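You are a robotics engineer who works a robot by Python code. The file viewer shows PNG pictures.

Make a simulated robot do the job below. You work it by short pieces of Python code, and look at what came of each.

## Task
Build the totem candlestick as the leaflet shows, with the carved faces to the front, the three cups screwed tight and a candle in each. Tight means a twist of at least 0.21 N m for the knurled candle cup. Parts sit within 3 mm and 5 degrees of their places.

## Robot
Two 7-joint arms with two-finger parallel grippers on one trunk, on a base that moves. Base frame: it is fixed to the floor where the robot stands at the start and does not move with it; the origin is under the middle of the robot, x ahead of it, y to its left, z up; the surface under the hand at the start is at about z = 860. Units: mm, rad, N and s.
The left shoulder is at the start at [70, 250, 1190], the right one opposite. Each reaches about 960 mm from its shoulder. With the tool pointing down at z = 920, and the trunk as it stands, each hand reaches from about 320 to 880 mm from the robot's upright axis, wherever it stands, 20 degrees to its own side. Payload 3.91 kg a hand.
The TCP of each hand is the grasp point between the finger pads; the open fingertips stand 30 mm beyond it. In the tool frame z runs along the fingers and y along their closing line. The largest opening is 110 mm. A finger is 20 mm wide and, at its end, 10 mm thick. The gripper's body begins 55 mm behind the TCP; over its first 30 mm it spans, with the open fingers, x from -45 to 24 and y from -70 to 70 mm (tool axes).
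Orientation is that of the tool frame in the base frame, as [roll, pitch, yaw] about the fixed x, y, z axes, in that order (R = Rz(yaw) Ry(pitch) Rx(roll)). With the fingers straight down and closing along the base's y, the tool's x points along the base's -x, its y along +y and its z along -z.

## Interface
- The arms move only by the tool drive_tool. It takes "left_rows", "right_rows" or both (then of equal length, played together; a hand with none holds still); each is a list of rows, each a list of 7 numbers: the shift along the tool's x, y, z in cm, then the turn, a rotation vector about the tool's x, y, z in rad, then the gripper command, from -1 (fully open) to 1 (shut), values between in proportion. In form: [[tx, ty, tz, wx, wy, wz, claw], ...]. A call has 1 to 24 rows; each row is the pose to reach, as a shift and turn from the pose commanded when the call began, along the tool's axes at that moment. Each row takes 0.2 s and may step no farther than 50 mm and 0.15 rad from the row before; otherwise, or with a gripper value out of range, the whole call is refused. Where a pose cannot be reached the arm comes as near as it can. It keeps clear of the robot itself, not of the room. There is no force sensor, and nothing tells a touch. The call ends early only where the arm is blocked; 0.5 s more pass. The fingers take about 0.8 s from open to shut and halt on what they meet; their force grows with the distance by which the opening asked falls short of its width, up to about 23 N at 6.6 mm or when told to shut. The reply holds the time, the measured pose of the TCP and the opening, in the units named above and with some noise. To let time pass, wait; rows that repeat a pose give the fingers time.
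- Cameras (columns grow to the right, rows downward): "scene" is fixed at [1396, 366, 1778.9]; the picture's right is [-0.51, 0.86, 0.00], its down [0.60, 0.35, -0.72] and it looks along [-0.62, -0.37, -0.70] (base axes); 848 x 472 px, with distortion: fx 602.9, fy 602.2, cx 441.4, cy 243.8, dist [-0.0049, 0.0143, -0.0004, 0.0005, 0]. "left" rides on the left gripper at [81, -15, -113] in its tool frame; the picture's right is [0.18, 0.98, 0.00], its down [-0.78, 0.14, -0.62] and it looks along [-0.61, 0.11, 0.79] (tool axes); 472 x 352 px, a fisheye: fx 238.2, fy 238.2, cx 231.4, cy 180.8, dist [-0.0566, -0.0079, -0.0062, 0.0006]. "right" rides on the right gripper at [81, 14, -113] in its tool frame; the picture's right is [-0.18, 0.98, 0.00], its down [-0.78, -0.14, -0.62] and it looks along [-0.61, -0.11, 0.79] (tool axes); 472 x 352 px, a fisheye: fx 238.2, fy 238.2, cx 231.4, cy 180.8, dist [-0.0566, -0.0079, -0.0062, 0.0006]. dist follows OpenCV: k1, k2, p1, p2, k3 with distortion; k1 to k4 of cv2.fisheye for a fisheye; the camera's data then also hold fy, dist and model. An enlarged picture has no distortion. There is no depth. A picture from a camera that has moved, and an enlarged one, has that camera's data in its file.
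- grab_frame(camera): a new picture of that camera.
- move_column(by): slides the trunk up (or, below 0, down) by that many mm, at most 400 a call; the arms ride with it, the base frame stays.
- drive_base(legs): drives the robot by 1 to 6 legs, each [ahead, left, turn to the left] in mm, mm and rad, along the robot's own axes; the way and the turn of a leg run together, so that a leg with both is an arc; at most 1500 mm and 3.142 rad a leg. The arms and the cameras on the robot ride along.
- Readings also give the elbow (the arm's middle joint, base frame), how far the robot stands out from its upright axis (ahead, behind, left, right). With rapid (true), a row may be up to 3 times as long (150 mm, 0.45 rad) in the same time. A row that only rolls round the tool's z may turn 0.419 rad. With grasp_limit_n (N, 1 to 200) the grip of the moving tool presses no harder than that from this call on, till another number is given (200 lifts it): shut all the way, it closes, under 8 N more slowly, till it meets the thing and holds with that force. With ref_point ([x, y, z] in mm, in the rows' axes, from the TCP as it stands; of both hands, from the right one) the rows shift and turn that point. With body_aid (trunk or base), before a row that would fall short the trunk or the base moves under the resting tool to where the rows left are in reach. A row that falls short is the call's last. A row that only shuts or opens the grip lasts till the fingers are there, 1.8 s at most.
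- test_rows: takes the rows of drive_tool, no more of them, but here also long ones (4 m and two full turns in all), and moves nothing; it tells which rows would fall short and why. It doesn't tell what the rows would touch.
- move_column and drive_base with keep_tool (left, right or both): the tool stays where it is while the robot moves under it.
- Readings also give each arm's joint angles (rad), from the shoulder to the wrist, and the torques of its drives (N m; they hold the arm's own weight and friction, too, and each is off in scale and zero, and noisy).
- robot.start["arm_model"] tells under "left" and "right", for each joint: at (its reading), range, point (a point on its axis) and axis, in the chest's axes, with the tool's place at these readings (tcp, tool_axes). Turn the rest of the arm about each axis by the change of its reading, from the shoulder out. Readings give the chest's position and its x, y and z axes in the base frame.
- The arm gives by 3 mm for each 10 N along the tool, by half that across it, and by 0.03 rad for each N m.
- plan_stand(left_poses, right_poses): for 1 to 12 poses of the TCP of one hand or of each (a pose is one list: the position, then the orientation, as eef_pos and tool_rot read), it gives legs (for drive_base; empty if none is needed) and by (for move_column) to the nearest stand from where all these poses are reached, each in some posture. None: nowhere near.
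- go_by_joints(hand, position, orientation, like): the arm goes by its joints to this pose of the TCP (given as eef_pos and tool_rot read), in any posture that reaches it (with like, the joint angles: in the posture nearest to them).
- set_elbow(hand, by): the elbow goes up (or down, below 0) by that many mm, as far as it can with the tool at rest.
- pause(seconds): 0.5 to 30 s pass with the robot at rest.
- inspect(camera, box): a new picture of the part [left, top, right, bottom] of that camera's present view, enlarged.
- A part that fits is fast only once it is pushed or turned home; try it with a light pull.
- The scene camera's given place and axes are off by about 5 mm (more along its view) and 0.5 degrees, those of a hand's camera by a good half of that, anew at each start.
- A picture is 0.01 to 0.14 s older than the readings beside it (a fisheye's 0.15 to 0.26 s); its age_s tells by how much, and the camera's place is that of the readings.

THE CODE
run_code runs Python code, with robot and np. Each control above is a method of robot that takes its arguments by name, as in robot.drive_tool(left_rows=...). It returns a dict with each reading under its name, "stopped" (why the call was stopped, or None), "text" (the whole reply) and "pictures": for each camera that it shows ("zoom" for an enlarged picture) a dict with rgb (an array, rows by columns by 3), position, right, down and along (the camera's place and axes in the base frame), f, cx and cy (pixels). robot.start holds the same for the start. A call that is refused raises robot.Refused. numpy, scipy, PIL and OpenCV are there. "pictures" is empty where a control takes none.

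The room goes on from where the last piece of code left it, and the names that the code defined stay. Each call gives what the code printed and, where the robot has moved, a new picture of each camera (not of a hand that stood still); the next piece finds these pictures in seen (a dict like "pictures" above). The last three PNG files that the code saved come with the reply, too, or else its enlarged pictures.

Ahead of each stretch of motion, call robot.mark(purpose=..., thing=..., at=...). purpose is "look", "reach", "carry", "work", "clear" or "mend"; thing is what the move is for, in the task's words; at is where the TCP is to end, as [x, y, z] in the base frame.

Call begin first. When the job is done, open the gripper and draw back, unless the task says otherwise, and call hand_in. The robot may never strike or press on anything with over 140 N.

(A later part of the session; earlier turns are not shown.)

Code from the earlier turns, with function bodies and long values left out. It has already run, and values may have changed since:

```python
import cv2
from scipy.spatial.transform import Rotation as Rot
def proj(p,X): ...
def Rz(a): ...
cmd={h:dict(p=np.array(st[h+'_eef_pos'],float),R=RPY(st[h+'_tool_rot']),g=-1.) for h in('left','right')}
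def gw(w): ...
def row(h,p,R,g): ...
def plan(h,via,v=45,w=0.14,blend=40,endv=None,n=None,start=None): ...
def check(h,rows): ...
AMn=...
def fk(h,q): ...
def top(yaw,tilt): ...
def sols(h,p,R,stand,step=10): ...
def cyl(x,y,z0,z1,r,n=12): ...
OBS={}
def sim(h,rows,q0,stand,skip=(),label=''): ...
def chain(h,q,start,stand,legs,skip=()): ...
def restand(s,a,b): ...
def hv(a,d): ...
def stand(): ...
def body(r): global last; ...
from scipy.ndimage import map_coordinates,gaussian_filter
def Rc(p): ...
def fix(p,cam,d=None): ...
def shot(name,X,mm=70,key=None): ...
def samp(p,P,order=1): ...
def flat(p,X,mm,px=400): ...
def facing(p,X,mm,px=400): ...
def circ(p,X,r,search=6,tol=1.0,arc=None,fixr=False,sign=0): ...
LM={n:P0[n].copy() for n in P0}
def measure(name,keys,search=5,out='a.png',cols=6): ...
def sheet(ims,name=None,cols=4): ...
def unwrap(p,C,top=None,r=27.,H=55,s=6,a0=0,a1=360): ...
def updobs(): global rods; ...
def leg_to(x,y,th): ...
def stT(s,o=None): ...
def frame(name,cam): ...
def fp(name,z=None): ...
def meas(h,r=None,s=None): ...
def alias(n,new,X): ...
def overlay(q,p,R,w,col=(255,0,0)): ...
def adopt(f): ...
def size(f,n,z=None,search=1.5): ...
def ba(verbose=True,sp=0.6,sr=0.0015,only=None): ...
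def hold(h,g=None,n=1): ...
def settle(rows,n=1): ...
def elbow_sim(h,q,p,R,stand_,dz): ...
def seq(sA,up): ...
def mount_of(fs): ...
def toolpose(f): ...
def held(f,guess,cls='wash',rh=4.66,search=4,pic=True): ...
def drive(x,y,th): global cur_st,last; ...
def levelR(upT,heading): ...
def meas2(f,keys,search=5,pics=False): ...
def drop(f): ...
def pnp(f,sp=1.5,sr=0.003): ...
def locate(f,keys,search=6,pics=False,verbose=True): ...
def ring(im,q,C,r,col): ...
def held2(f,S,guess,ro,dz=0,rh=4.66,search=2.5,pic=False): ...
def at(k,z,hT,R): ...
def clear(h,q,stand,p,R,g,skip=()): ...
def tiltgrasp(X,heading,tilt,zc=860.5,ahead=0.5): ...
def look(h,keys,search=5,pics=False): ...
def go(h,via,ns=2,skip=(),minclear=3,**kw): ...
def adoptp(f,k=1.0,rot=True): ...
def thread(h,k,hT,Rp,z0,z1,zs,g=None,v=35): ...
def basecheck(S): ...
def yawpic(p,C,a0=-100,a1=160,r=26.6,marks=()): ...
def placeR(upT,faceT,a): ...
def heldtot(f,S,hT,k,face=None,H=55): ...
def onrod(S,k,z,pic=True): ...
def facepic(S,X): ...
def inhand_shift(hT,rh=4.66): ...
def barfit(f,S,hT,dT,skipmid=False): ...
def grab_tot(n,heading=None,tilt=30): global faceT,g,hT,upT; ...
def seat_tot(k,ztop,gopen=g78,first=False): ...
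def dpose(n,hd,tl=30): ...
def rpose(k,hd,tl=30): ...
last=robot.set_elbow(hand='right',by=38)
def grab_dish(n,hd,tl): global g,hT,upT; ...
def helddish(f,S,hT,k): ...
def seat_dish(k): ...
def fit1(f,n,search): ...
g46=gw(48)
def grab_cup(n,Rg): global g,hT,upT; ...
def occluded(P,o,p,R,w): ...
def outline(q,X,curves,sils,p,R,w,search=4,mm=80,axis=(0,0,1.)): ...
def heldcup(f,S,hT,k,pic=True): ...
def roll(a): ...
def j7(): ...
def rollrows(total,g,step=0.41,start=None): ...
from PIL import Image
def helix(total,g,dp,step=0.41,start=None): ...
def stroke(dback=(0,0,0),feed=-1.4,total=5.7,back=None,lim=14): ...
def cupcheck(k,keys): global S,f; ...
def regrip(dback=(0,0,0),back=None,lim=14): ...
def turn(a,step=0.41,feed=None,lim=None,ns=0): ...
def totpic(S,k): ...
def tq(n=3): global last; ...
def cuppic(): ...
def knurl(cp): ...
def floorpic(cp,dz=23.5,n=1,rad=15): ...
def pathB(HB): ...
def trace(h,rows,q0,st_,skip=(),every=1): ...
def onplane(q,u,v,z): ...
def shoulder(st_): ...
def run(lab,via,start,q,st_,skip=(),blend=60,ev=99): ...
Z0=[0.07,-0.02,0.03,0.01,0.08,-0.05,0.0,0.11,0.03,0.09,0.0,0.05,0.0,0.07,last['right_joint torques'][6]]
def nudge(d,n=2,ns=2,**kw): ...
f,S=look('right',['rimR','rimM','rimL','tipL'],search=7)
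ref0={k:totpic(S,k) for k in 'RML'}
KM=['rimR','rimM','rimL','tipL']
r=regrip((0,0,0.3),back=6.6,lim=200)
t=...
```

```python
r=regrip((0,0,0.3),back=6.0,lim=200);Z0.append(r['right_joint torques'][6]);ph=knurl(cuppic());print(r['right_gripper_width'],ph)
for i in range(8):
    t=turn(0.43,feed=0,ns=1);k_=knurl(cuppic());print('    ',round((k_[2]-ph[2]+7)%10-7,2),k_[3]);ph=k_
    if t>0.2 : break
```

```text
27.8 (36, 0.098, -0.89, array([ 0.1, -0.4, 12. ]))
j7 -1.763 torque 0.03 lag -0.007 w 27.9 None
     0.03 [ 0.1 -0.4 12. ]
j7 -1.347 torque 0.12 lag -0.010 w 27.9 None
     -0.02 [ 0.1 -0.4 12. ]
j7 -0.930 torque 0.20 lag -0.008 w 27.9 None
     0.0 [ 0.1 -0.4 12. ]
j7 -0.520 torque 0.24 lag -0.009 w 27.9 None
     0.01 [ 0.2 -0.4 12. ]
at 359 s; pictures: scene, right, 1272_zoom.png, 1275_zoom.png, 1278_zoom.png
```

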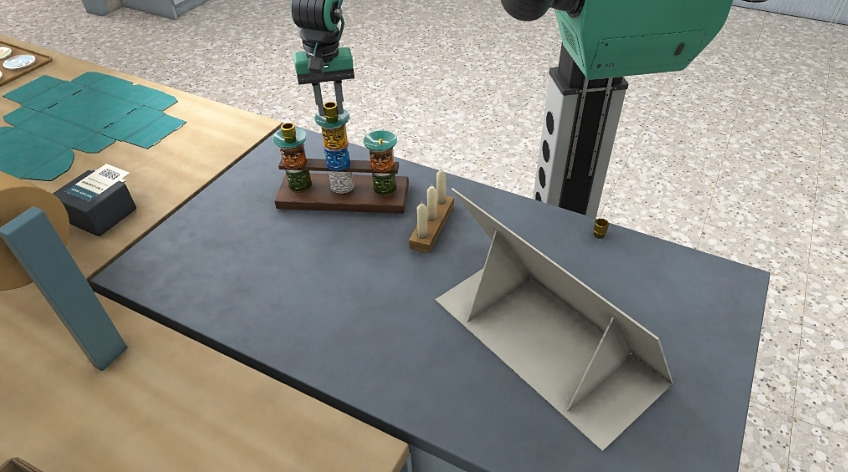

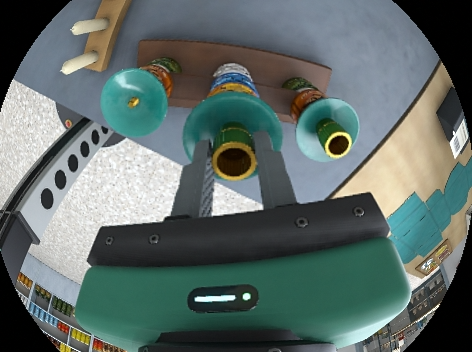

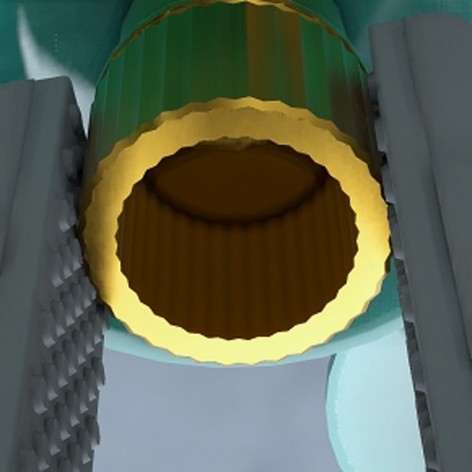

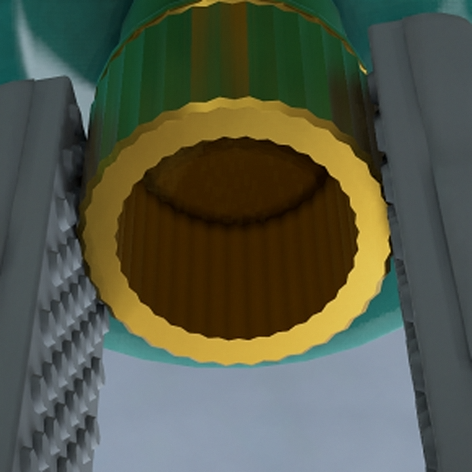

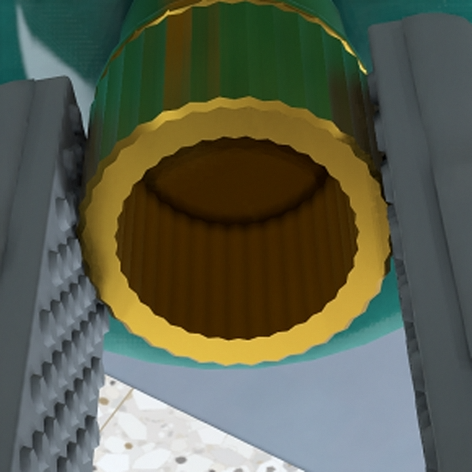

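```python
for i in range(7):
    t=turn(0.3,feed=0,ns=1);k_=knurl(cuppic());d=(k_[2]-ph[2]+7)%10-7;print('    ',round(d,2),k_[3]);ph=k_
    if abs(d)>0.5 or t>0.45: break
print(tq(3))
frame('Sx','scene');basecheck('Sx')
Image.fromarray(np.vstack([ref0['M'],totpic('Sx','M')])).save('a.png')
```

```text
j7 -0.241 torque 0.22 lag -0.010 w 27.9 None
     -0.05 [ 0.2 -0.4 12. ]
j7 0.038 torque 0.22 lag -0.013 w 27.9 None
     -0.08 [ 0.2 -0.4 12. ]
j7 0.305 torque 0.26 lag -0.015 w 27.9 None
     -0.38 [ 0.3 -0.4 12. ]
j7 0.581 torque 0.14 lag -0.010 w 28.3 None
     -1.58 [ 0.5 -0.5 12. ]
(0.107, [0.12, 0.12, 0.08])
tips [('R', False, [1.43, 1.85]), ('M', False, [2.09, -1.81]), ('L', True, [-0.04, -0.21])]
at 363 s; pictures: scene, right, a.png
```

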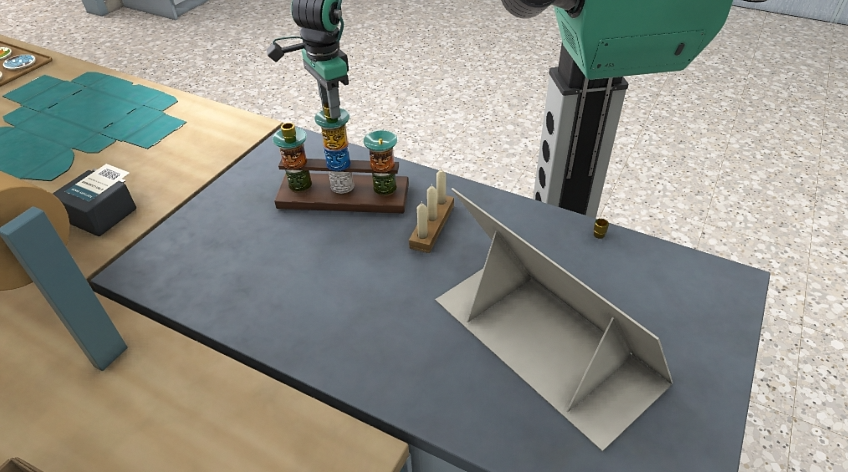

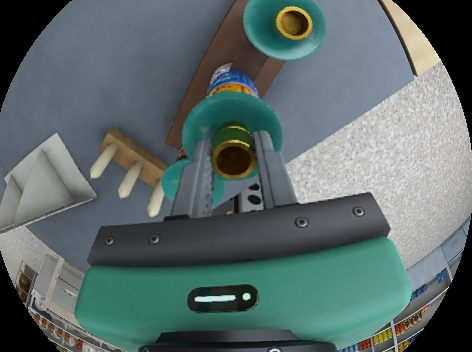

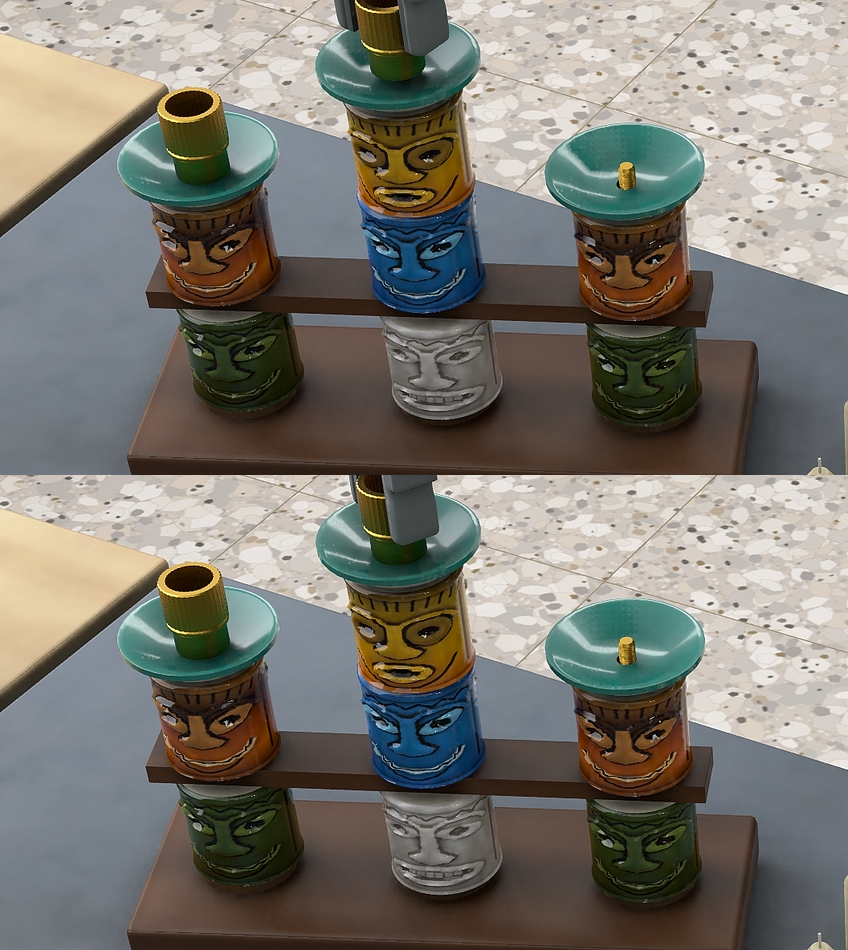

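```python
def ringtex(n=4):
    frame('tmp','right');p,R=toolpose('tmp');X=p+R@[0.3,-0.4,11.];out=[]
    a=np.radians(np.arange(0,360,0.25));rs=np.arange(11.3,13.7,0.06)
    C=None
    for i in range(n):
        q=fp('tmp',shot('tmp',X,36))
        if C is None: C,rr,e,sh,im=circ(q,X,10.95,3,tol=.6)
        P=C+rs[:,None,None]*(np.cos(a)[None,:,None]*R[:,0]+np.sin(a)[None,:,None]*R[:,1])
        uv=proj(q,P.reshape(-1,3));out.append(map_coordinates(q['rgb'].astype(float).mean(-1),[uv[:,1],uv[:,0]],order=1).reshape(len(rs),-1))
    g=np.log(np.mean(out,0)+5);h=gaussian_filter(g,(1,1),mode='wrap')-gaussian_filter(g,(1,14),mode='wrap')
    return h,knurl((q,X,p,R))[2],heading()
def heading():
    R=meas('right')[1];return float(np.degrees(np.arctan2(R[1,0],R[0,0])))
T0=ringtex();T1=ringtex()
vis=lambda h:cv2.resize(np.clip(128+h*5000,0,255).astype(np.uint8),None,fx=1,fy=3)
Image.fromarray(np.vstack([vis(T0[0]),vis(T1[0])])).save('a.png');print(T0[1:],T1[1:],np.corrcoef(T0[0][6:-6].ravel(),T1[0][6:-6].ravel())[0,1])
frame('Sx','scene');zM0=shot('Sx',LM['tipM']+[0,0,12],50)['rgb'];Image.fromarray(zM0).save('b.png')
```

```text
(4.26, -25.783100780887043) (4.26, -25.783100780887043) 0.9751142734997096
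at 363 s; pictures: a.png, b.png
```

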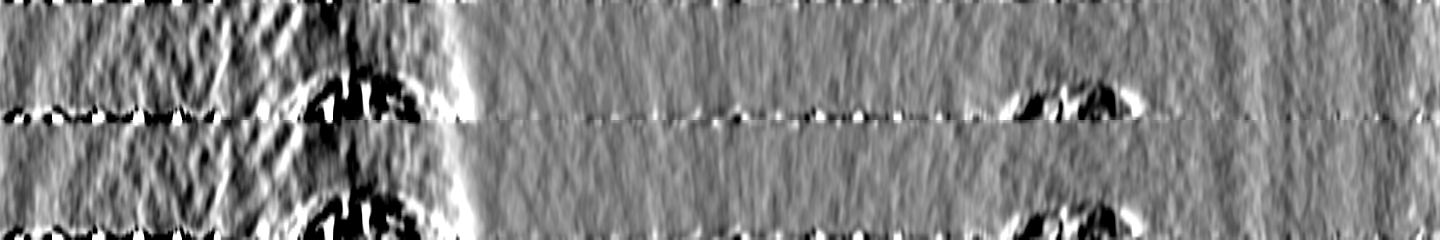

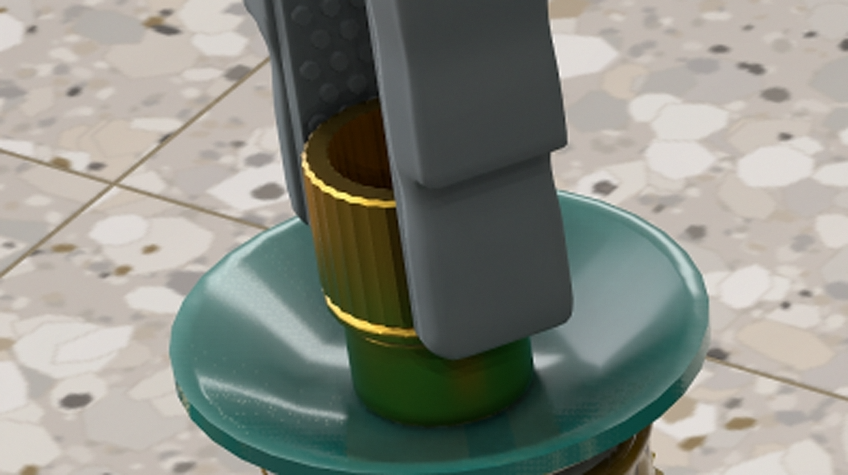

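```python
def advance(Ta,Tb,hand=None):
    hand=(Ta[2]-Tb[2])%360 if hand is None else hand
    def nz(h):
        h=h[5:-9];s=np.sqrt(gaussian_filter(h*h,(50,20),mode='wrap'));return np.clip(h/s,-2.5,2.5)
    A,B=nz(Ta[0]),nz(Tb[0]);c=np.fft.irfft((np.fft.rfft(B,axis=1)*np.conj(np.fft.rfft(A,axis=1))).sum(0))/A.size
    d=(Tb[1]-Ta[1]+hand+3)%10-3;cand=[]
    for adv in d+10*np.arange(0,int(hand/10)+2):
        k=int(round((adv-hand)*4));cand.append((round(float(adv),1),round(float(max(c[(k+j)%1440] for j in(-2,-1,0,1,2))),3)))
    print('hand %.1f'%hand,'cup candidates',cand,'noise %.3f'%c.std())
t=turn(1.23,feed=0,ns=2);T1=ringtex();advance(T0,T1)
Image.fromarray(np.vstack([vis(T0[0]),vis(np.roll(T1[0],int(1.23*57.3*4),1))])).save('a.png')
```

```text
j7 1.574 torque 0.17 lag -0.004 w 28.4 None
hand 70.4 cup candidates [(3.1, 0.007), (13.1, 0.021), (23.1, -0.035), (33.1, 0.093), (43.1, -0.056), (53.1, -0.005), (63.1, 0.017), (73.1, 0.047), (83.1, 0.007)] noise 0.039
at 364 s; pictures: scene, right, a.png
```

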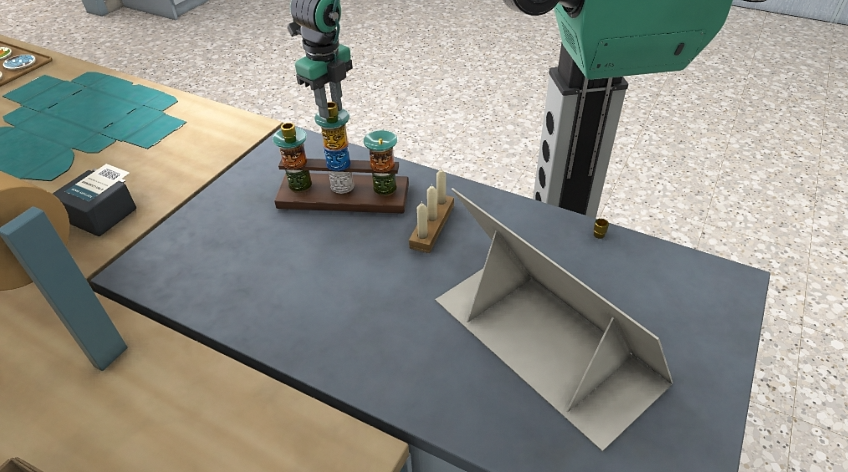

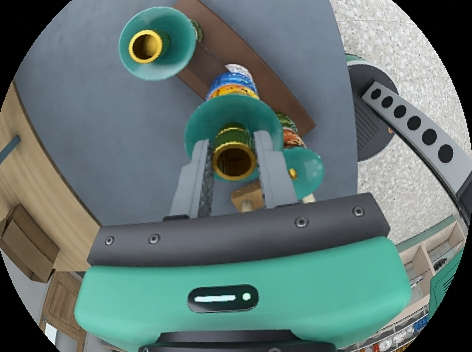

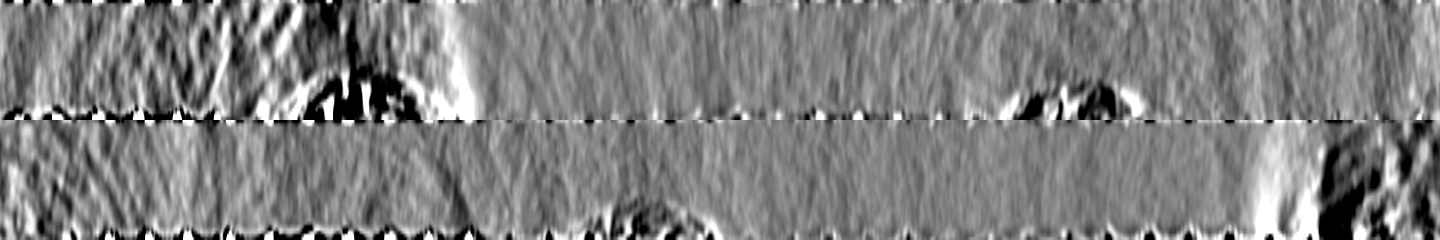

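```python
print(last["right joints allow a turn about the tool's z of"])
t=turn(1.23,feed=0,ns=3);T2=ringtex(1);advance(T1,T2)
print(last["right joints allow a turn about the tool's z of"],last['right_joint angles'])
cupcheck('M',KM);basecheck(S)
Image.fromarray(np.vstack([ref0['M'],totpic(S,'M')])).save('a.png')
```

```text
[2.094, -4.887]
j7 2.400 torque 0.05 lag 0.002 w 28.1 None
hand 70.8 cup candidates [(-0.6, -0.018), (9.4, 0.038), (19.4, 0.008), (29.4, 0.026), (39.4, 0.016), (49.4, 0.012), (59.4, 0.035), (69.4, 0.079), (79.4, 0.074)] noise 0.033
[0.873, -6.109] [0.056, 2.539, -1.443, 2.065, -0.269, 0.504, 2.4]
r76 used ['rimR', 'rimM', 'rimL', 'tipL'] missed [] cost 2.8 d [0.8 0.8 0.3] [-0.2, 0.17, -0.2]
r76 pose-cmd [ 0.8  3.3 -2.2] [0.09, 0.01, 0.13]
cup top [-0.2 -0.1 26.4] miss 0.06 r 10.96 (1.00 2.81) tool [ 0.  -0.3 11.3] bottom [ -0.2  -0.1 -10.6]
hand [-0.2  0.2 37.7] [  -0.     0.1 -100. ]
tips [('R', False, [1.36, 1.81]), ('M', False, [1.84, 1.54]), ('L', True, [-0.05, -0.23])]
at 365 s; pictures: scene, right, p095.png, a.png
```

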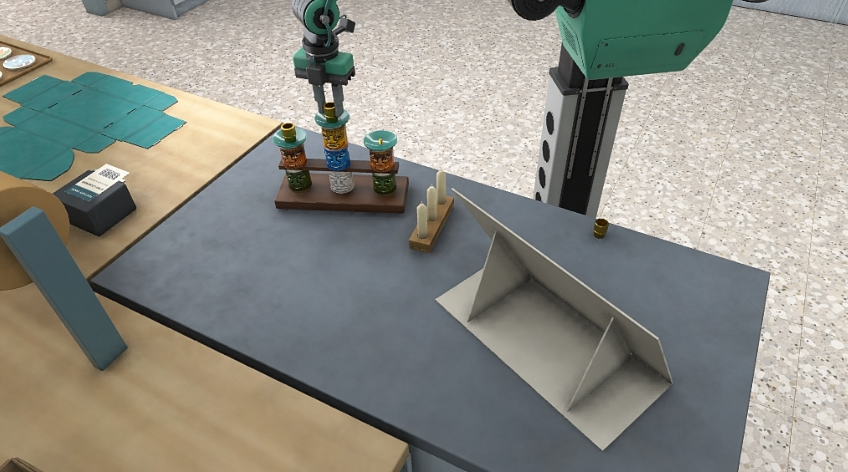

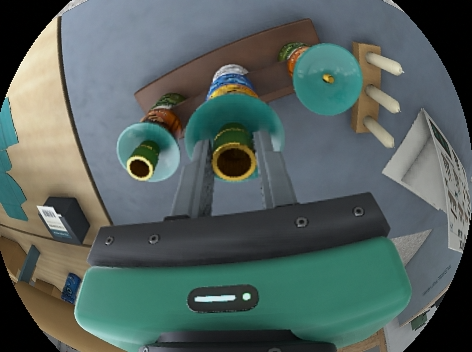

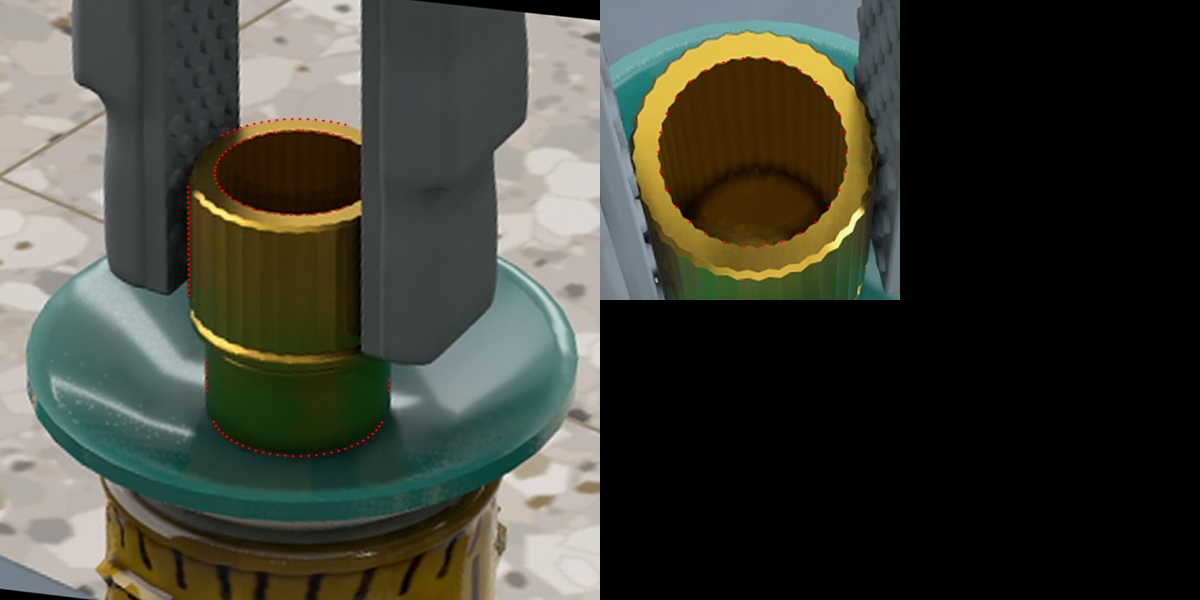

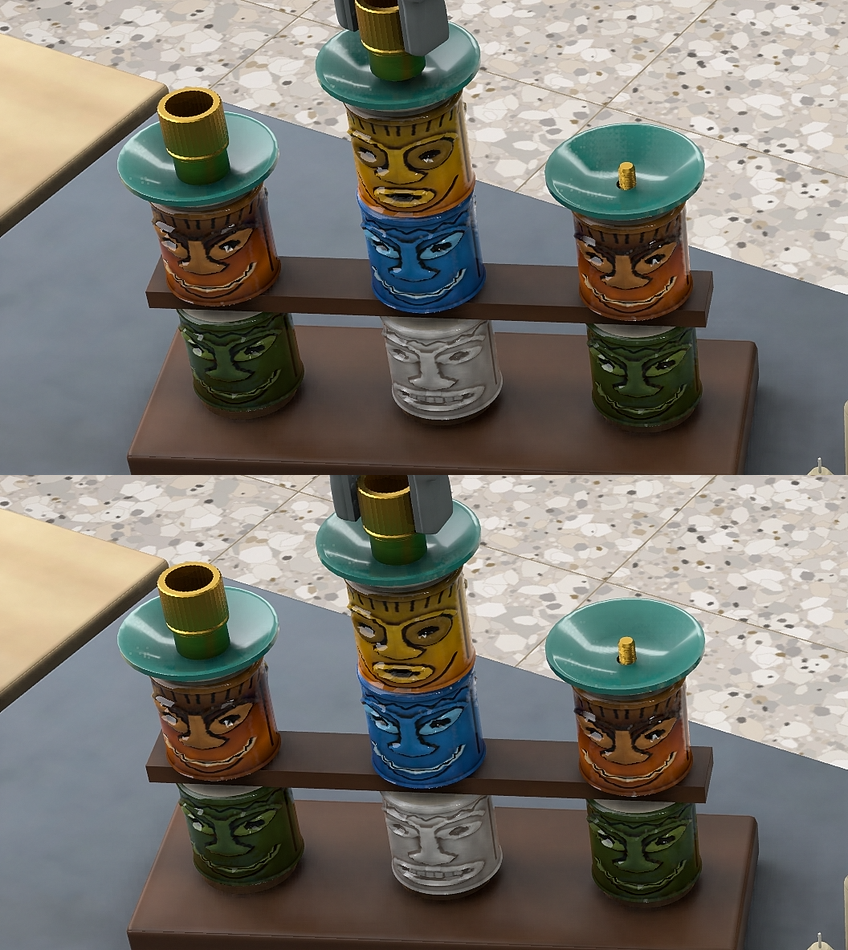

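```python
ph=knurl(cuppic());h0=heading()
for a in(0.115,0.03,0.03):
    t=turn(a,feed=0,ns=1);m=tq(4);k_=knurl(cuppic());print('   ',round(h0-heading(),1),m,k_[2],k_[3],last['right_gripper_width'])
```

```text
j7 2.459 torque 0.31 lag -0.008 w 27.6 None
    6.2 (0.275, [0.33, 0.23, 0.25, 0.29]) -0.68 [-1.4 -0.4 12. ] 27.6
j7 2.475 torque 0.33 lag -0.007 w 27.9 None
    7.9 (0.275, [0.26, 0.28, 0.21, 0.35]) -2.27 [-1.1 -0.4 12. ] 27.7
j7 2.492 torque 0.34 lag -0.009 w 27.9 None
    9.5 (0.255, [0.25, 0.33, 0.17, 0.27]) -3.91 [-0.9 -0.4 12. ] 27.8
at 373 s; pictures: scene, right, 1344_zoom.png, 1351_zoom.png, 1358_zoom.png
```

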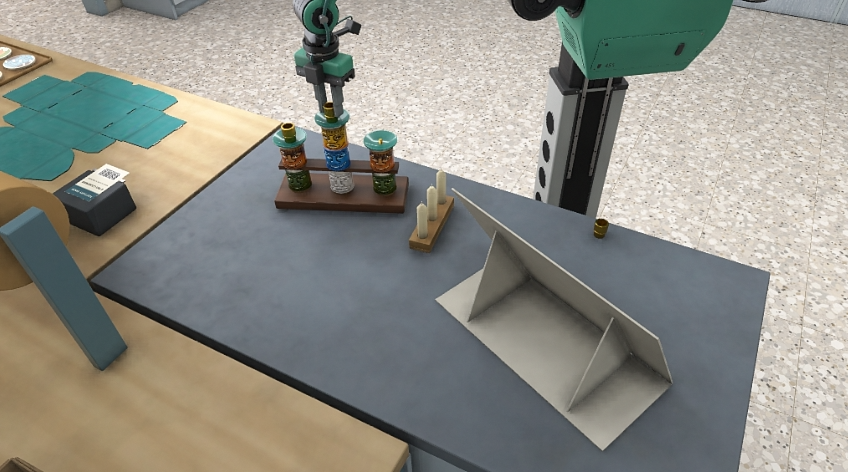

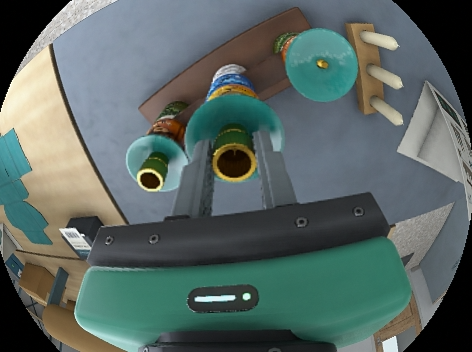

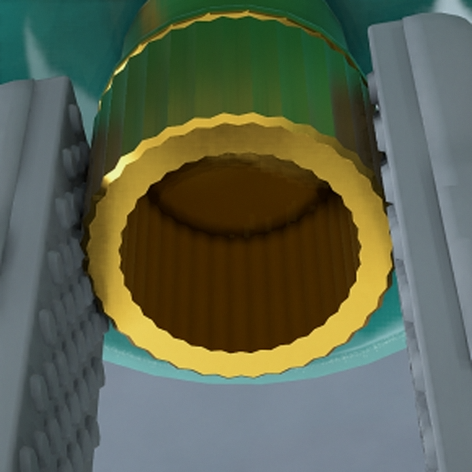

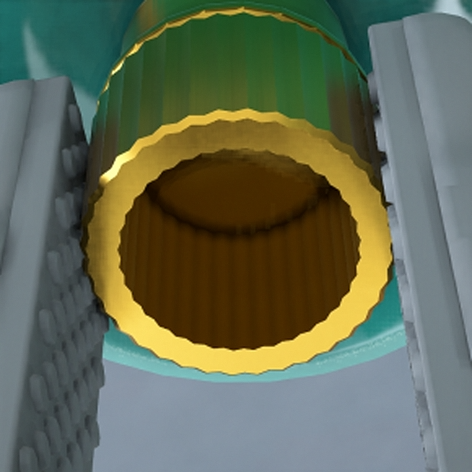

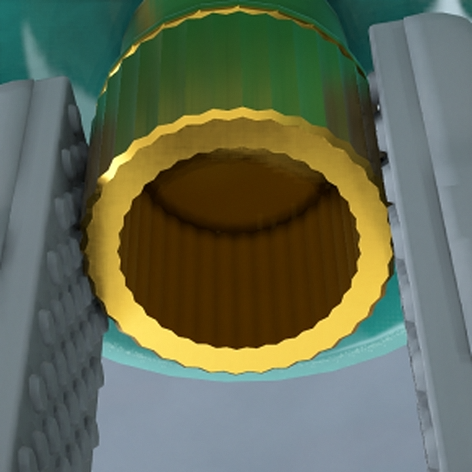

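```python
OBS['cupM']=cyl(*LM['tipM'][:2],1074,1111,14.5)
c0=dict(cmd['right']);pm=c0['p'];R0=c0['R'];st=dict(c0);st['g']=g46;print(heading(),last['right_joint angles'])
hovB=LM['cupB']+[0,0,11+40]
def pathB(HB):
    return [(pm+[0,0,28],R0,g46,18),(pm+[3,20,60],top(-160,0),g46,30),(np.array([575,-130,1150.]),top(-95,0)),(np.array([515,55,1075.]),top(HB-50,0),g46),(hovB+[5,-5,50],top(HB-8,0),g46),(hovB,top(HB,0),g46,25)]
for HB in(10,30):
    rows=plan('right',pathB(HB),start=st,blend=60);q=sim('right',rows,last['right_joint angles'],stand(),('cupM','rodM'));print(check('right',rows))
q=trace('right',rows,last['right_joint angles'],stand(),('cupM','rodM'),2)
```

```text
-176.52829667980663 [0.021, 2.545, -1.445, 2.065, -0.188, 0.496, 2.492]
 rows 27 err 174.8 margin (0.02, 2) q [-1.13, 2.55, 0.7, 2.34, -1.97, 0.85, 2.49] elb [ 621.  -55. 1440.] [(18.5, 'fing', 'dishM'), (22.6, 'fing', 'cupB'), (32.5, 'fing', 'yellow')]
right hand would fall short: row 22 (row 22: joint 6, 7 at its end (1 is at the shoulder); short by 28.0 mm and 5.253 rad; another posture of the arm reaches the last pose; with body_aid the robot looks for a place from which the rows are in reach)
 rows 29 err 174.8 margin (0.02, 2) q [-1.13, 2.55, 0.7, 2.34, -1.97, 0.85, 2.15] elb [ 621.  -55. 1440.] [(18.7, 'fing', 'dishM'), (22.4, 'fing', 'cupB'), (32.6, 'fing', 'yellow')]
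right hand would fall short: row 21, 22, 23, 24 (row 21: joint 1, 7 at its end (1 is at the shoulder); short by 33.0 mm and 5.358 rad; another posture of the arm reaches the last pose; with body_aid the robot looks for a place from which the rows are in reach)
0 [563.0, -394.0, 1133.0] elb [400.0, -283.0, 1629.0] [0.02, 2.55, -1.44, 2.05, -0.19, 0.52, 2.5] [(322.1, 'body', 'leaflet'), (444.3, 'upper', 'cupB')]
2 [565.0, -382.0, 1170.0] elb [382.0, -298.0, 1628.0] [0.1, 2.55, -1.4, 2.07, -0.31, 0.62, 2.47] [(322.1, 'body', 'leaflet'), (444.3, 'upper', 'cupB')]
4 [567.0, -341.0, 1179.0] elb [352.0, -323.0, 1622.0] [0.22, 2.55, -1.29, 2.14, -0.57, 0.68, 2.52] [(296.5, 'body', 'leaflet'), (444.3, 'upper', 'cupB')]
6 [570.0, -281.0, 1171.0] elb [328.0, -344.0, 1615.0] [0.34, 2.55, -1.14, 2.23, -0.85, 0.74, 2.63] [(248.5, 'body', 'leaflet'), (444.3, 'upper', 'cupB')]
8 [572.0, -221.0, 1163.0] elb [338.0, -339.0, 1615.0] [0.31, 2.53, -0.98, 2.3, -0.96, 0.75, 2.61] [(200.7, 'body', 'leaflet'), (444.3, 'upper', 'cupB')]
10 [573.0, -163.0, 1154.0] elb [374.0, -333.0, 1607.0] [0.23, 2.46, -0.8, 2.35, -1.04, 0.75, 2.58] [(150.6, 'body', 'leaflet')]
12 [567.0, -114.0, 1142.0] elb [412.0, -324.0, 1595.0] [0.13, 2.4, -0.63, 2.38, -1.13, 0.76, 2.53] [(217.9, 'cam', 'dishM'), (233.7, 'cam', 'yellow')]
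14 [556.0, -72.0, 1126.0] elb [450.0, -310.0, 1580.0] [0.01, 2.33, -0.46, 2.42, -1.23, 0.76, 2.47] [(238.8, 'cam', 'dishM'), (253.7, 'cam', 'yellow')]
16 [543.0, -33.0, 1111.0] elb [490.0, -289.0, 1563.0] [-0.16, 2.29, -0.26, 2.44, -1.33, 0.77, 2.41] [(264.5, 'cam', 'dishM'), (279.1, 'cam', 'yellow')]
18 [531.0, 7.0, 1095.0] elb [526.0, -253.0, 1549.0] [-0.36, 2.29, -0.05, 2.44, -1.41, 0.77, 2.32] [(240.3, 'body', 'dishL'), (269.8, 'body', 'rodL')]
20 [512.0, 47.0, 1076.0] elb [557.0, -198.0, 1540.0] [-0.57, 2.36, 0.15, 2.43, -1.49, 0.73, 2.24] [(112.4, 'cam', 'leaflet'), (265.1, 'body', 'dishL')]
22 [478.0, 89.0, 1052.0] elb [578.0, -120.0, 1531.0] [-0.76, 2.5, 0.31, 2.43, -1.6, 0.68, 2.24] [(138.0, 'cam', 'leaflet'), (299.8, 'body', 'dishL')]
24 [430.0, 133.0, 1023.0] elb [611.0, -66.0, 1469.0] [-1.03, 2.55, 0.59, 2.42, -1.75, 0.81, 2.24] [(259.1, 'body', 'candle0'), (260.8, 'body', 'candle1')]
26 [388.0, 171.0, 986.0] elb [621.0, -54.0, 1441.0] [-1.13, 2.55, 0.74, 2.37, -1.86, 0.89, 2.17] [(289.0, 'body', 'candle0'), (300.6, 'body', 'candle1')]
28 [384.0, 176.0, 948.0] elb [621.0, -55.0, 1440.0] [-1.13, 2.55, 0.7, 2.34, -1.97, 0.85, 2.15] [(285.3, 'body', 'candle0'), (298.3, 'body', 'candle1')]
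at 373 s; pictures: scene
```

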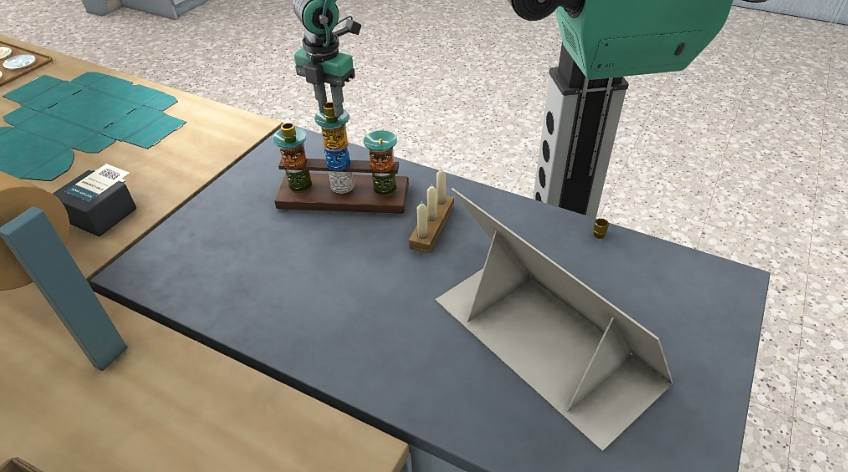

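```python
def check(h,rows):
    idx=np.unique(np.linspace(0,len(rows)-1,min(24,len(rows))).round().astype(int));out=[];pv=np.zeros(3)
    for i in idx:
        r=np.array(row(h,*rows[i]),float);v=r[3:6];n=np.linalg.norm(v)
        if n>1e-6:
            c=[v/n*(n+2*np.pi*k) for k in(-1,0,1)];v=min(c,key=lambda x:np.linalg.norm(x-pv))
        r[3:6]=v;pv=v;out.append([float(x) for x in r])
    return robot.test_rows(**{h+'_rows':out})['text']
for HB in(-10,30,60):
    rows=plan('right',pathB(HB),start=st,blend=60);print(HB,check('right',rows))
# more of the unwinding early, while the hand lifts and leaves the column
def pathB2(HB,h1,h2):
    return [(pm+[0,0,28],R0,g46,18),(pm+[3,10,60],top(h1,0),g46,30),(np.array([575,-130,1150.]),top(h2,0)),(np.array([520,55,1075.]),top((HB+h2)/2,0),g46),(hovB+[5,-5,50],top(HB-8,0),g46),(hovB,top(HB,0),g46,25)]
for HB,h1,h2 in[(40,-110,-30),(60,-80,-10),(60,-50,10)]:
    rows=plan('right',pathB2(HB,h1,h2),start=st,blend=60);q=sim('right',rows,last['right_joint angles'],stand(),('cupM','rodM'));print(check('right',rows))
```

```text
-10 every row is in reach
30 right hand would fall short: row 22, 23, 24 (row 22: joint 1, 2 at its end (1 is at the shoulder); short by 43.0 mm and 0.175 rad; another posture of the arm reaches the last pose; with body_aid the robot looks for a place from which the rows are in reach)
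60 every row is in reach
 rows 31 err 174.8 margin (0.02, 2) q [-1.13, 2.55, 0.7, 2.34, -1.97, 0.85, 1.97] elb [ 621.  -55. 1440.] [(18.7, 'fing', 'dishM'), (22.5, 'fing', 'cupB'), (32.7, 'fing', 'yellow')]
every row is in reach
 rows 34 err 44.9 margin (0.02, 2) q [0.59, 0.65, -1.09, 2.3, -2.28, 1.87, 1.02] elb [ 539. -146. 1041.] [(-0.1, 'upper', 'candle1'), (16.7, 'upper', 'dishL'), (18.5, 'fing', 'dishM')]
every row is in reach
 rows 36 err 41.1 margin (0.02, 2) q [0.58, 0.65, -1.09, 2.3, -2.28, 1.88, 1.01] elb [ 538. -146. 1040.] [(-1.2, 'upper', 'candle1'), (16.7, 'upper', 'dishL'), (18.6, 'fing', 'dishM')]
every row is in reach
at 373 s; pictures: scene
```

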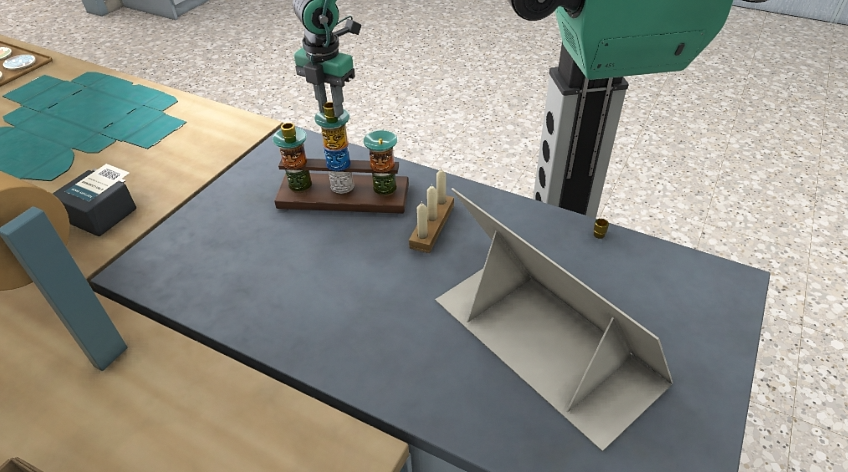

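```python
gB=LM['cupB']+[0,0,11]
rg=AMn['right']['rg']
for th in(41,28,14):
    st_=(29.9,43.4,th,1309.)
    ss=sols('right',gB,top(30,0),st_,10)[0]
    print('theta',th,len(ss))
    for x in ss:
        q=x[1]
        if q[5]>0 and q[2]<1.2 and q[4]<0:
            mg=np.minimum(q-rg[:,0],rg[:,1]-q)[:6].min()
            cl=sorted([c for c in clear('right',q,st_,gB,top(30,0),g46,('cupB',))])[0]
            print('  ',np.round(q,2).tolist(),np.round(x[2]).tolist(),round(mg,2),cl)
```

```text
theta 41 20
   [0.63, 0.69, -1.25, 2.24, -2.31, 1.72, 1.56] [551.0, -152.0, 1057.0] 0.27 (15.1, 'upper', 'candle1')
   [0.46, 0.63, -1.05, 2.24, -2.4, 1.83, 1.44] [510.0, -162.0, 1016.0] 0.17 (-18.5, 'upper', 'candle0')
   [0.31, 0.54, -0.88, 2.24, -2.51, 1.94, 1.31] [464.0, -166.0, 981.0] 0.07 (-42.1, 'upper', 'candle0')
   [1.77, 0.32, -2.53, 2.24, -2.06, 0.76, 2.22] [607.0, 64.0, 1372.0] 0.03 (175.0, 'fing', 'leaflet')
   [1.67, 0.44, -2.41, 2.24, -2.05, 0.91, 2.12] [626.0, 24.0, 1334.0] 0.16 (153.8, 'fore', 'leaflet')
   [1.55, 0.54, -2.26, 2.24, -2.07, 1.05, 2.03] [637.0, -14.0, 1291.0] 0.27 (113.9, 'fore', 'leaflet')
   [1.4, 0.63, -2.09, 2.24, -2.09, 1.19, 1.94] [638.0, -51.0, 1245.0] 0.27 (71.6, 'upper', 'leaflet')
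   [1.22, 0.69, -1.9, 2.24, -2.13, 1.33, 1.85] [630.0, -83.0, 1197.0] 0.27 (46.4, 'upper', 'leaflet')
   [1.03, 0.72, -1.68, 2.24, -2.18, 1.47, 1.76] [612.0, -112.0, 1149.0] 0.27 (52.9, 'upper', 'leaflet')
   [0.83, 0.73, -1.46, 2.24, -2.24, 1.6, 1.67] [586.0, -135.0, 1101.0] 0.27 (61.0, 'upper', 'candle2')
theta 28 22
   [0.77, 0.47, -1.37, 2.09, -2.28, 1.73, 1.45] [515.0, -168.0, 1053.0] 0.28 (15.8, 'upper', 'candle0')
   [0.62, 0.43, -1.21, 2.09, -2.38, 1.84, 1.34] [476.0, -173.0, 1013.0] 0.17 (-27.1, 'upper', 'candle0')
   [0.48, 0.37, -1.06, 2.09, -2.49, 1.94, 1.22] [431.0, -171.0, 979.0] 0.06 (-12.4, 'upper', 'candle0')
   [1.85, 0.01, -2.53, 2.09, -1.84, 0.61, 2.05] [547.0, 48.0, 1405.0] 0.03 (175.0, 'fing', 'leaflet')
   [1.76, 0.12, -2.43, 2.09, -1.86, 0.76, 1.98] [573.0, 11.0, 1371.0] 0.14 (175.0, 'fing', 'leaflet')
   [1.66, 0.23, -2.32, 2.09, -1.9, 0.91, 1.91] [590.0, -25.0, 1332.0] 0.25 (162.0, 'fore', 'leaflet')
   [1.54, 0.32, -2.19, 2.09, -1.94, 1.05, 1.85] [599.0, -59.0, 1288.0] 0.38 (126.0, 'fore', 'leaflet')
   [1.41, 0.39, -2.04, 2.09, -1.99, 1.2, 1.78] [599.0, -90.0, 1241.0] 0.42 (97.6, 'upper', 'leaflet')
   [1.26, 0.45, -1.89, 2.09, -2.05, 1.34, 1.71] [590.0, -117.0, 1193.0] 0.42 (86.4, 'upper', 'leaflet')
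   [1.1, 0.48, -1.72, 2.09, -2.11, 1.47, 1.63] [573.0, -139.0, 1144.0] 0.42 (94.0, 'fore', 'leaflet')
   [0.94, 0.49, -1.55, 2.09, -2.19, 1.6, 1.55] [547.0, -156.0, 1097.0] 0.4 (55.1, 'upper', 'candle1')
theta 14 24
   [0.84, 0.24, -1.45, 1.93, -2.26, 1.73, 1.31] [464.0, -183.0, 1052.0] 0.28 (14.1, 'upper', 'candle0')
   [0.71, 0.21, -1.32, 1.93, -2.37, 1.84, 1.21] [427.0, -182.0, 1013.0] 0.17 (7.7, 'upper', 'candle0')
   [0.57, 0.17, -1.18, 1.93, -2.5, 1.94, 1.09] [386.0, -175.0, 981.0] 0.07 (32.3, 'upper', 'candle0')
   [1.92, -0.29, -2.52, 1.93, -1.53, 0.48, 1.74] [479.0, 30.0, 1425.0] 0.05 (175.0, 'fing', 'leaflet')
   [1.83, -0.18, -2.43, 1.93, -1.62, 0.63, 1.74] [507.0, -5.0, 1397.0] 0.13 (175.0, 'fing', 'leaflet')
   [1.74, -0.08, -2.34, 1.93, -1.7, 0.78, 1.72] [529.0, -39.0, 1363.0] 0.23 (175.0, 'fing', 'leaflet')
   [1.63, 0.01, -2.24, 1.93, -1.77, 0.93, 1.69] [543.0, -72.0, 1323.0] 0.33 (175.0, 'fing', 'leaflet')
   [1.52, 0.09, -2.12, 1.93, -1.84, 1.07, 1.65] [549.0, -101.0, 1280.0] 0.44 (153.9, 'fore', 'leaflet')
   [1.4, 0.15, -2.0, 1.93, -1.91, 1.21, 1.6] [548.0, -127.0, 1234.0] 0.55 (138.7, 'fore', 'leaflet')
   [1.27, 0.2, -1.87, 1.93, -1.98, 1.35, 1.54] [538.0, -149.0, 1187.0] 0.58 (134.8, 'fore', 'leaflet')
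   [1.13, 0.23, -1.74, 1.93, -2.07, 1.48, 1.47] [520.0, -166.0, 1140.0] 0.52 (88.1, 'upper', 'dishL')
   [0.99, 0.25, -1.59, 1.93, -2.16, 1.61, 1.4] [495.0, -177.0, 1094.0] 0.39 (50.7, 'upper', 'dishL')
at 373 s; pictures: none, as the robot has not moved
```

```python
def ik(h,p,R,q0,stand,it=120,center=0.02,mg=0.04):
    x,y,th,z=stand;C=Rz(th);o=np.array([x,y,z])+C@[4,0,0]
    pc=C.T@(np.array(p,float)-o);Rc_=C.T@R;rg=AMn[h]['rg'];q=np.array(q0,float);mid=rg.mean(1);hw=(rg[:,1]-rg[:,0])/2
    lo=np.minimum(rg[:,0]+mg,q);hi=np.maximum(rg[:,1]-mg,q)
    for k in range(it):
        t,Rt,P,A=fk(h,q)
        e=np.r_[(pc-t)/300,Rot.from_matrix(Rc_@Rt.T).as_rotvec()]
        if center==0 and np.abs(e).max()<1e-5: break
        J=np.vstack([np.cross(A,t-P).T/300,A.T]);free=np.ones(7)
        g=-((q-mid)/hw)**5*center*5 if k<it-25 else np.zeros(7)
        for _ in range(3):
            Jf=J*free;Ji=Jf.T@np.linalg.inv(Jf@Jf.T+1e-4*np.eye(6))
            dq=Ji@e+(np.eye(7)-Ji@Jf)@(g*free)
            bad=((q<=lo+1e-9)&(dq<0))|((q>=hi-1e-9)&(dq>0))
            if not bad.any(): break
            free[bad]=0
        dq*=min(1,0.15/max(np.abs(dq).max(),1e-9));q=np.clip(q+dq,lo,hi)
    t,Rt,P,A=fk(h,q)
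    err=np.linalg.norm(pc-t)+300*np.linalg.norm(Rot.from_matrix(Rc_@Rt.T).as_rotvec())
    return q,err,C@P[3]+o,C@P[5]+o
s_=dict(p=pm,R=top(177,0),g=1.)
q=trace('right',helix(5.68,1.,[0,0,0],start=s_),[1.05,2.47,-1.45,2.07,-1.3,1.19,-2.8],stand(),('cupM','rodM'),3)
print('real end: [-0.056, 2.562, -1.445, 2.07, -0.024, 0.485, 1.864]')
q=trace('right',helix(-5.67,1.,[0,0,0],start=dict(p=pm,R=top(-206,0),g=1.)),[-0.056, 2.562, -1.445, 2.07, -0.024, 0.485, 2.85],stand(),('cupM','rodM'),3)
print('real end: [1.061, 2.456, -1.494, 2.068, -1.333, 1.162, -1.789]')
```

```text
0 [563.0, -394.0, 1124.0] elb [234.0, -465.0, 1469.0] [1.0, 2.45, -1.49, 2.05, -1.3, 1.12, -2.41] [(322.7, 'body', 'leaflet'), (444.3, 'upper', 'cupB')]
3 [563.0, -394.0, 1124.0] elb [254.0, -444.0, 1511.0] [0.83, 2.46, -1.47, 2.05, -1.2, 0.99, -1.25] [(301.1, 'cam', 'leaflet'), (444.3, 'upper', 'cupB')]
6 [563.0, -394.0, 1124.0] elb [288.0, -406.0, 1561.0] [0.6, 2.48, -1.46, 2.05, -1.02, 0.81, -0.14] [(322.3, 'body', 'leaflet'), (444.3, 'upper', 'cupB')]
9 [563.0, -394.0, 1124.0] elb [341.0, -349.0, 1606.0] [0.31, 2.51, -1.44, 2.05, -0.7, 0.62, 0.83] [(323.5, 'body', 'leaflet'), (444.3, 'upper', 'cupB')]
12 [563.0, -394.0, 1124.0] elb [369.0, -318.0, 1620.0] [0.16, 2.53, -1.44, 2.05, -0.48, 0.55, 1.85] [(338.3, 'body', 'leaflet'), (444.3, 'upper', 'cupB')]
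13 [563.0, -394.0, 1124.0] elb [369.0, -318.0, 1620.0] [0.16, 2.53, -1.44, 2.05, -0.48, 0.55, 2.26] [(330.8, 'body', 'leaflet'), (444.3, 'upper', 'cupB')]
real end: [-0.056, 2.562, -1.445, 2.07, -0.024, 0.485, 1.864]
0 [563.0, -394.0, 1124.0] elb [401.0, -284.0, 1628.0] [0.02, 2.54, -1.44, 2.05, -0.2, 0.5, 2.61] [(320.7, 'body', 'leaflet'), (444.3, 'upper', 'cupB')]
3 [563.0, -394.0, 1124.0] elb [342.0, -347.0, 1607.0] [0.3, 2.51, -1.44, 2.05, -0.69, 0.61, 1.83] [(341.5, 'body', 'leaflet'), (444.3, 'upper', 'cupB')]
6 [563.0, -394.0, 1124.0] elb [286.0, -408.0, 1559.0] [0.61, 2.48, -1.46, 2.05, -1.03, 0.82, 0.87] [(320.6, 'body', 'leaflet'), (444.3, 'upper', 'cupB')]
9 [563.0, -394.0, 1124.0] elb [252.0, -446.0, 1507.0] [0.85, 2.46, -1.48, 2.05, -1.21, 1.0, -0.23] [(327.4, 'body', 'leaflet'), (444.3, 'upper', 'cupB')]
12 [563.0, -394.0, 1124.0] elb [233.0, -467.0, 1464.0] [1.02, 2.45, -1.49, 2.05, -1.31, 1.14, -1.39] [(301.9, 'cam', 'leaflet'), (444.3, 'upper', 'cupB')]
13 [563.0, -394.0, 1124.0] elb [229.0, -472.0, 1452.0] [1.07, 2.45, -1.5, 2.05, -1.33, 1.18, -1.79] [(319.6, 'cam', 'leaflet'), (444.3, 'upper', 'cupB')]
real end: [1.061, 2.456, -1.494, 2.068, -1.333, 1.162, -1.789]
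at 373 s; pictures: none, as the robot has not moved
```

```python
def evalrows(rows,q0,st_,skip=(),every=2):
    q=np.array(q0,float);emax=0;mm=9;worst=(999,)
    for i,(p,R,g) in enumerate(rows):
        q,e,el,wr=ik('right',p,R,q,st_,it=12,center=0);emax=max(emax,e)
        mm=min(mm,float(np.minimum(q-rg[:,0],rg[:,1]-q)[[0,2,3,4,5,6]].min()))
        if i%every==0 or i==len(rows)-1:
            for c in clear('right',q,st_,p,R,g,skip):
                if c[1]!='fing' and c<worst: worst=c
    return q,round(emax,1),round(mm,2),worst,el.round().tolist()
import time;t0=time.time()
def pathB3(HB,h1,h2,h3,xm=575,zm=1150):
    return [(pm+[0,0,28],R0,g46,18),(pm+[3,10,60],top(h1,0),g46,30),(np.array([xm,-130,zm]),top(h2,0)),(np.array([520,55,1075.]),top(h3,0),g46),(hovB+[5,-5,50],top(HB-8,0),g46),(hovB,top(HB,0),g46,25)]
for HB,h1,h2,h3 in[(-10,-160,-95,-50),(-10,-130,-70,-40),(0,-100,-50,-25),(0,-70,-30,-15),(-30,-100,-60,-45),(-30,-60,-45,-35),(20,-100,-20,5),(20,-40,0,10)]:
    rows=plan('right',pathB3(HB,h1,h2,h3)+[(gB,None)],start=st,blend=60)
    o=evalrows(rows,last['right_joint angles'],stand(),('cupM','rodM','cupB'));print((HB,h1,h2,h3),len(rows),np.round(o[0],2).tolist(),o[1:])
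print(time.time()-t0)
```

```text
(-10, -160, -95, -50) 25 [0.57, 0.67, -1.17, 2.24, -2.34, 1.77, 2.22] (np.float64(9.4), 0.04, (-1.5, 'upper', 'candle1'), [537.0, -156.0, 1040.0])
(-10, -130, -70, -40) 27 [0.56, 0.67, -1.17, 2.24, -2.35, 1.77, 2.21] (np.float64(3.6), 0.04, (-2.3, 'upper', 'candle1'), [536.0, -157.0, 1039.0])
(0, -100, -50, -25) 30 [0.56, 0.67, -1.16, 2.24, -2.35, 1.77, 2.04] (np.float64(1.6), 0.04, (-2.5, 'upper', 'candle1'), [536.0, -157.0, 1039.0])
(0, -70, -30, -15) 33 [0.55, 0.67, -1.15, 2.24, -2.35, 1.78, 2.03] (np.float64(0.3), 0.04, (-4.5, 'upper', 'candle1'), [533.0, -157.0, 1036.0])
(-30, -100, -60, -45) 29 [0.55, 0.67, -1.15, 2.24, -2.35, 1.78, 2.55] (np.float64(1.6), 0.04, (-4.6, 'upper', 'candle1'), [533.0, -157.0, 1036.0])
(-30, -60, -45, -35) 34 [0.55, 0.67, -1.15, 2.24, -2.35, 1.78, 2.55] (np.float64(0.0), 0.04, (-4.2, 'upper', 'candle1'), [533.0, -157.0, 1037.0])
(20, -100, -20, 5) 33 [0.57, 0.67, -1.17, 2.24, -2.34, 1.77, 1.69] (np.float64(1.6), 0.04, (-1.1, 'upper', 'candle1'), [537.0, -156.0, 1041.0])
(20, -40, 0, 10) 37 [0.6, 0.68, -1.2, 2.24, -2.33, 1.75, 1.71] (np.float64(0.0), 0.05, (4.7, 'upper', 'candle1'), [543.0, -155.0, 1047.0])
5.57452654838562
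at 373 s; pictures: none, as the robot has not moved
```

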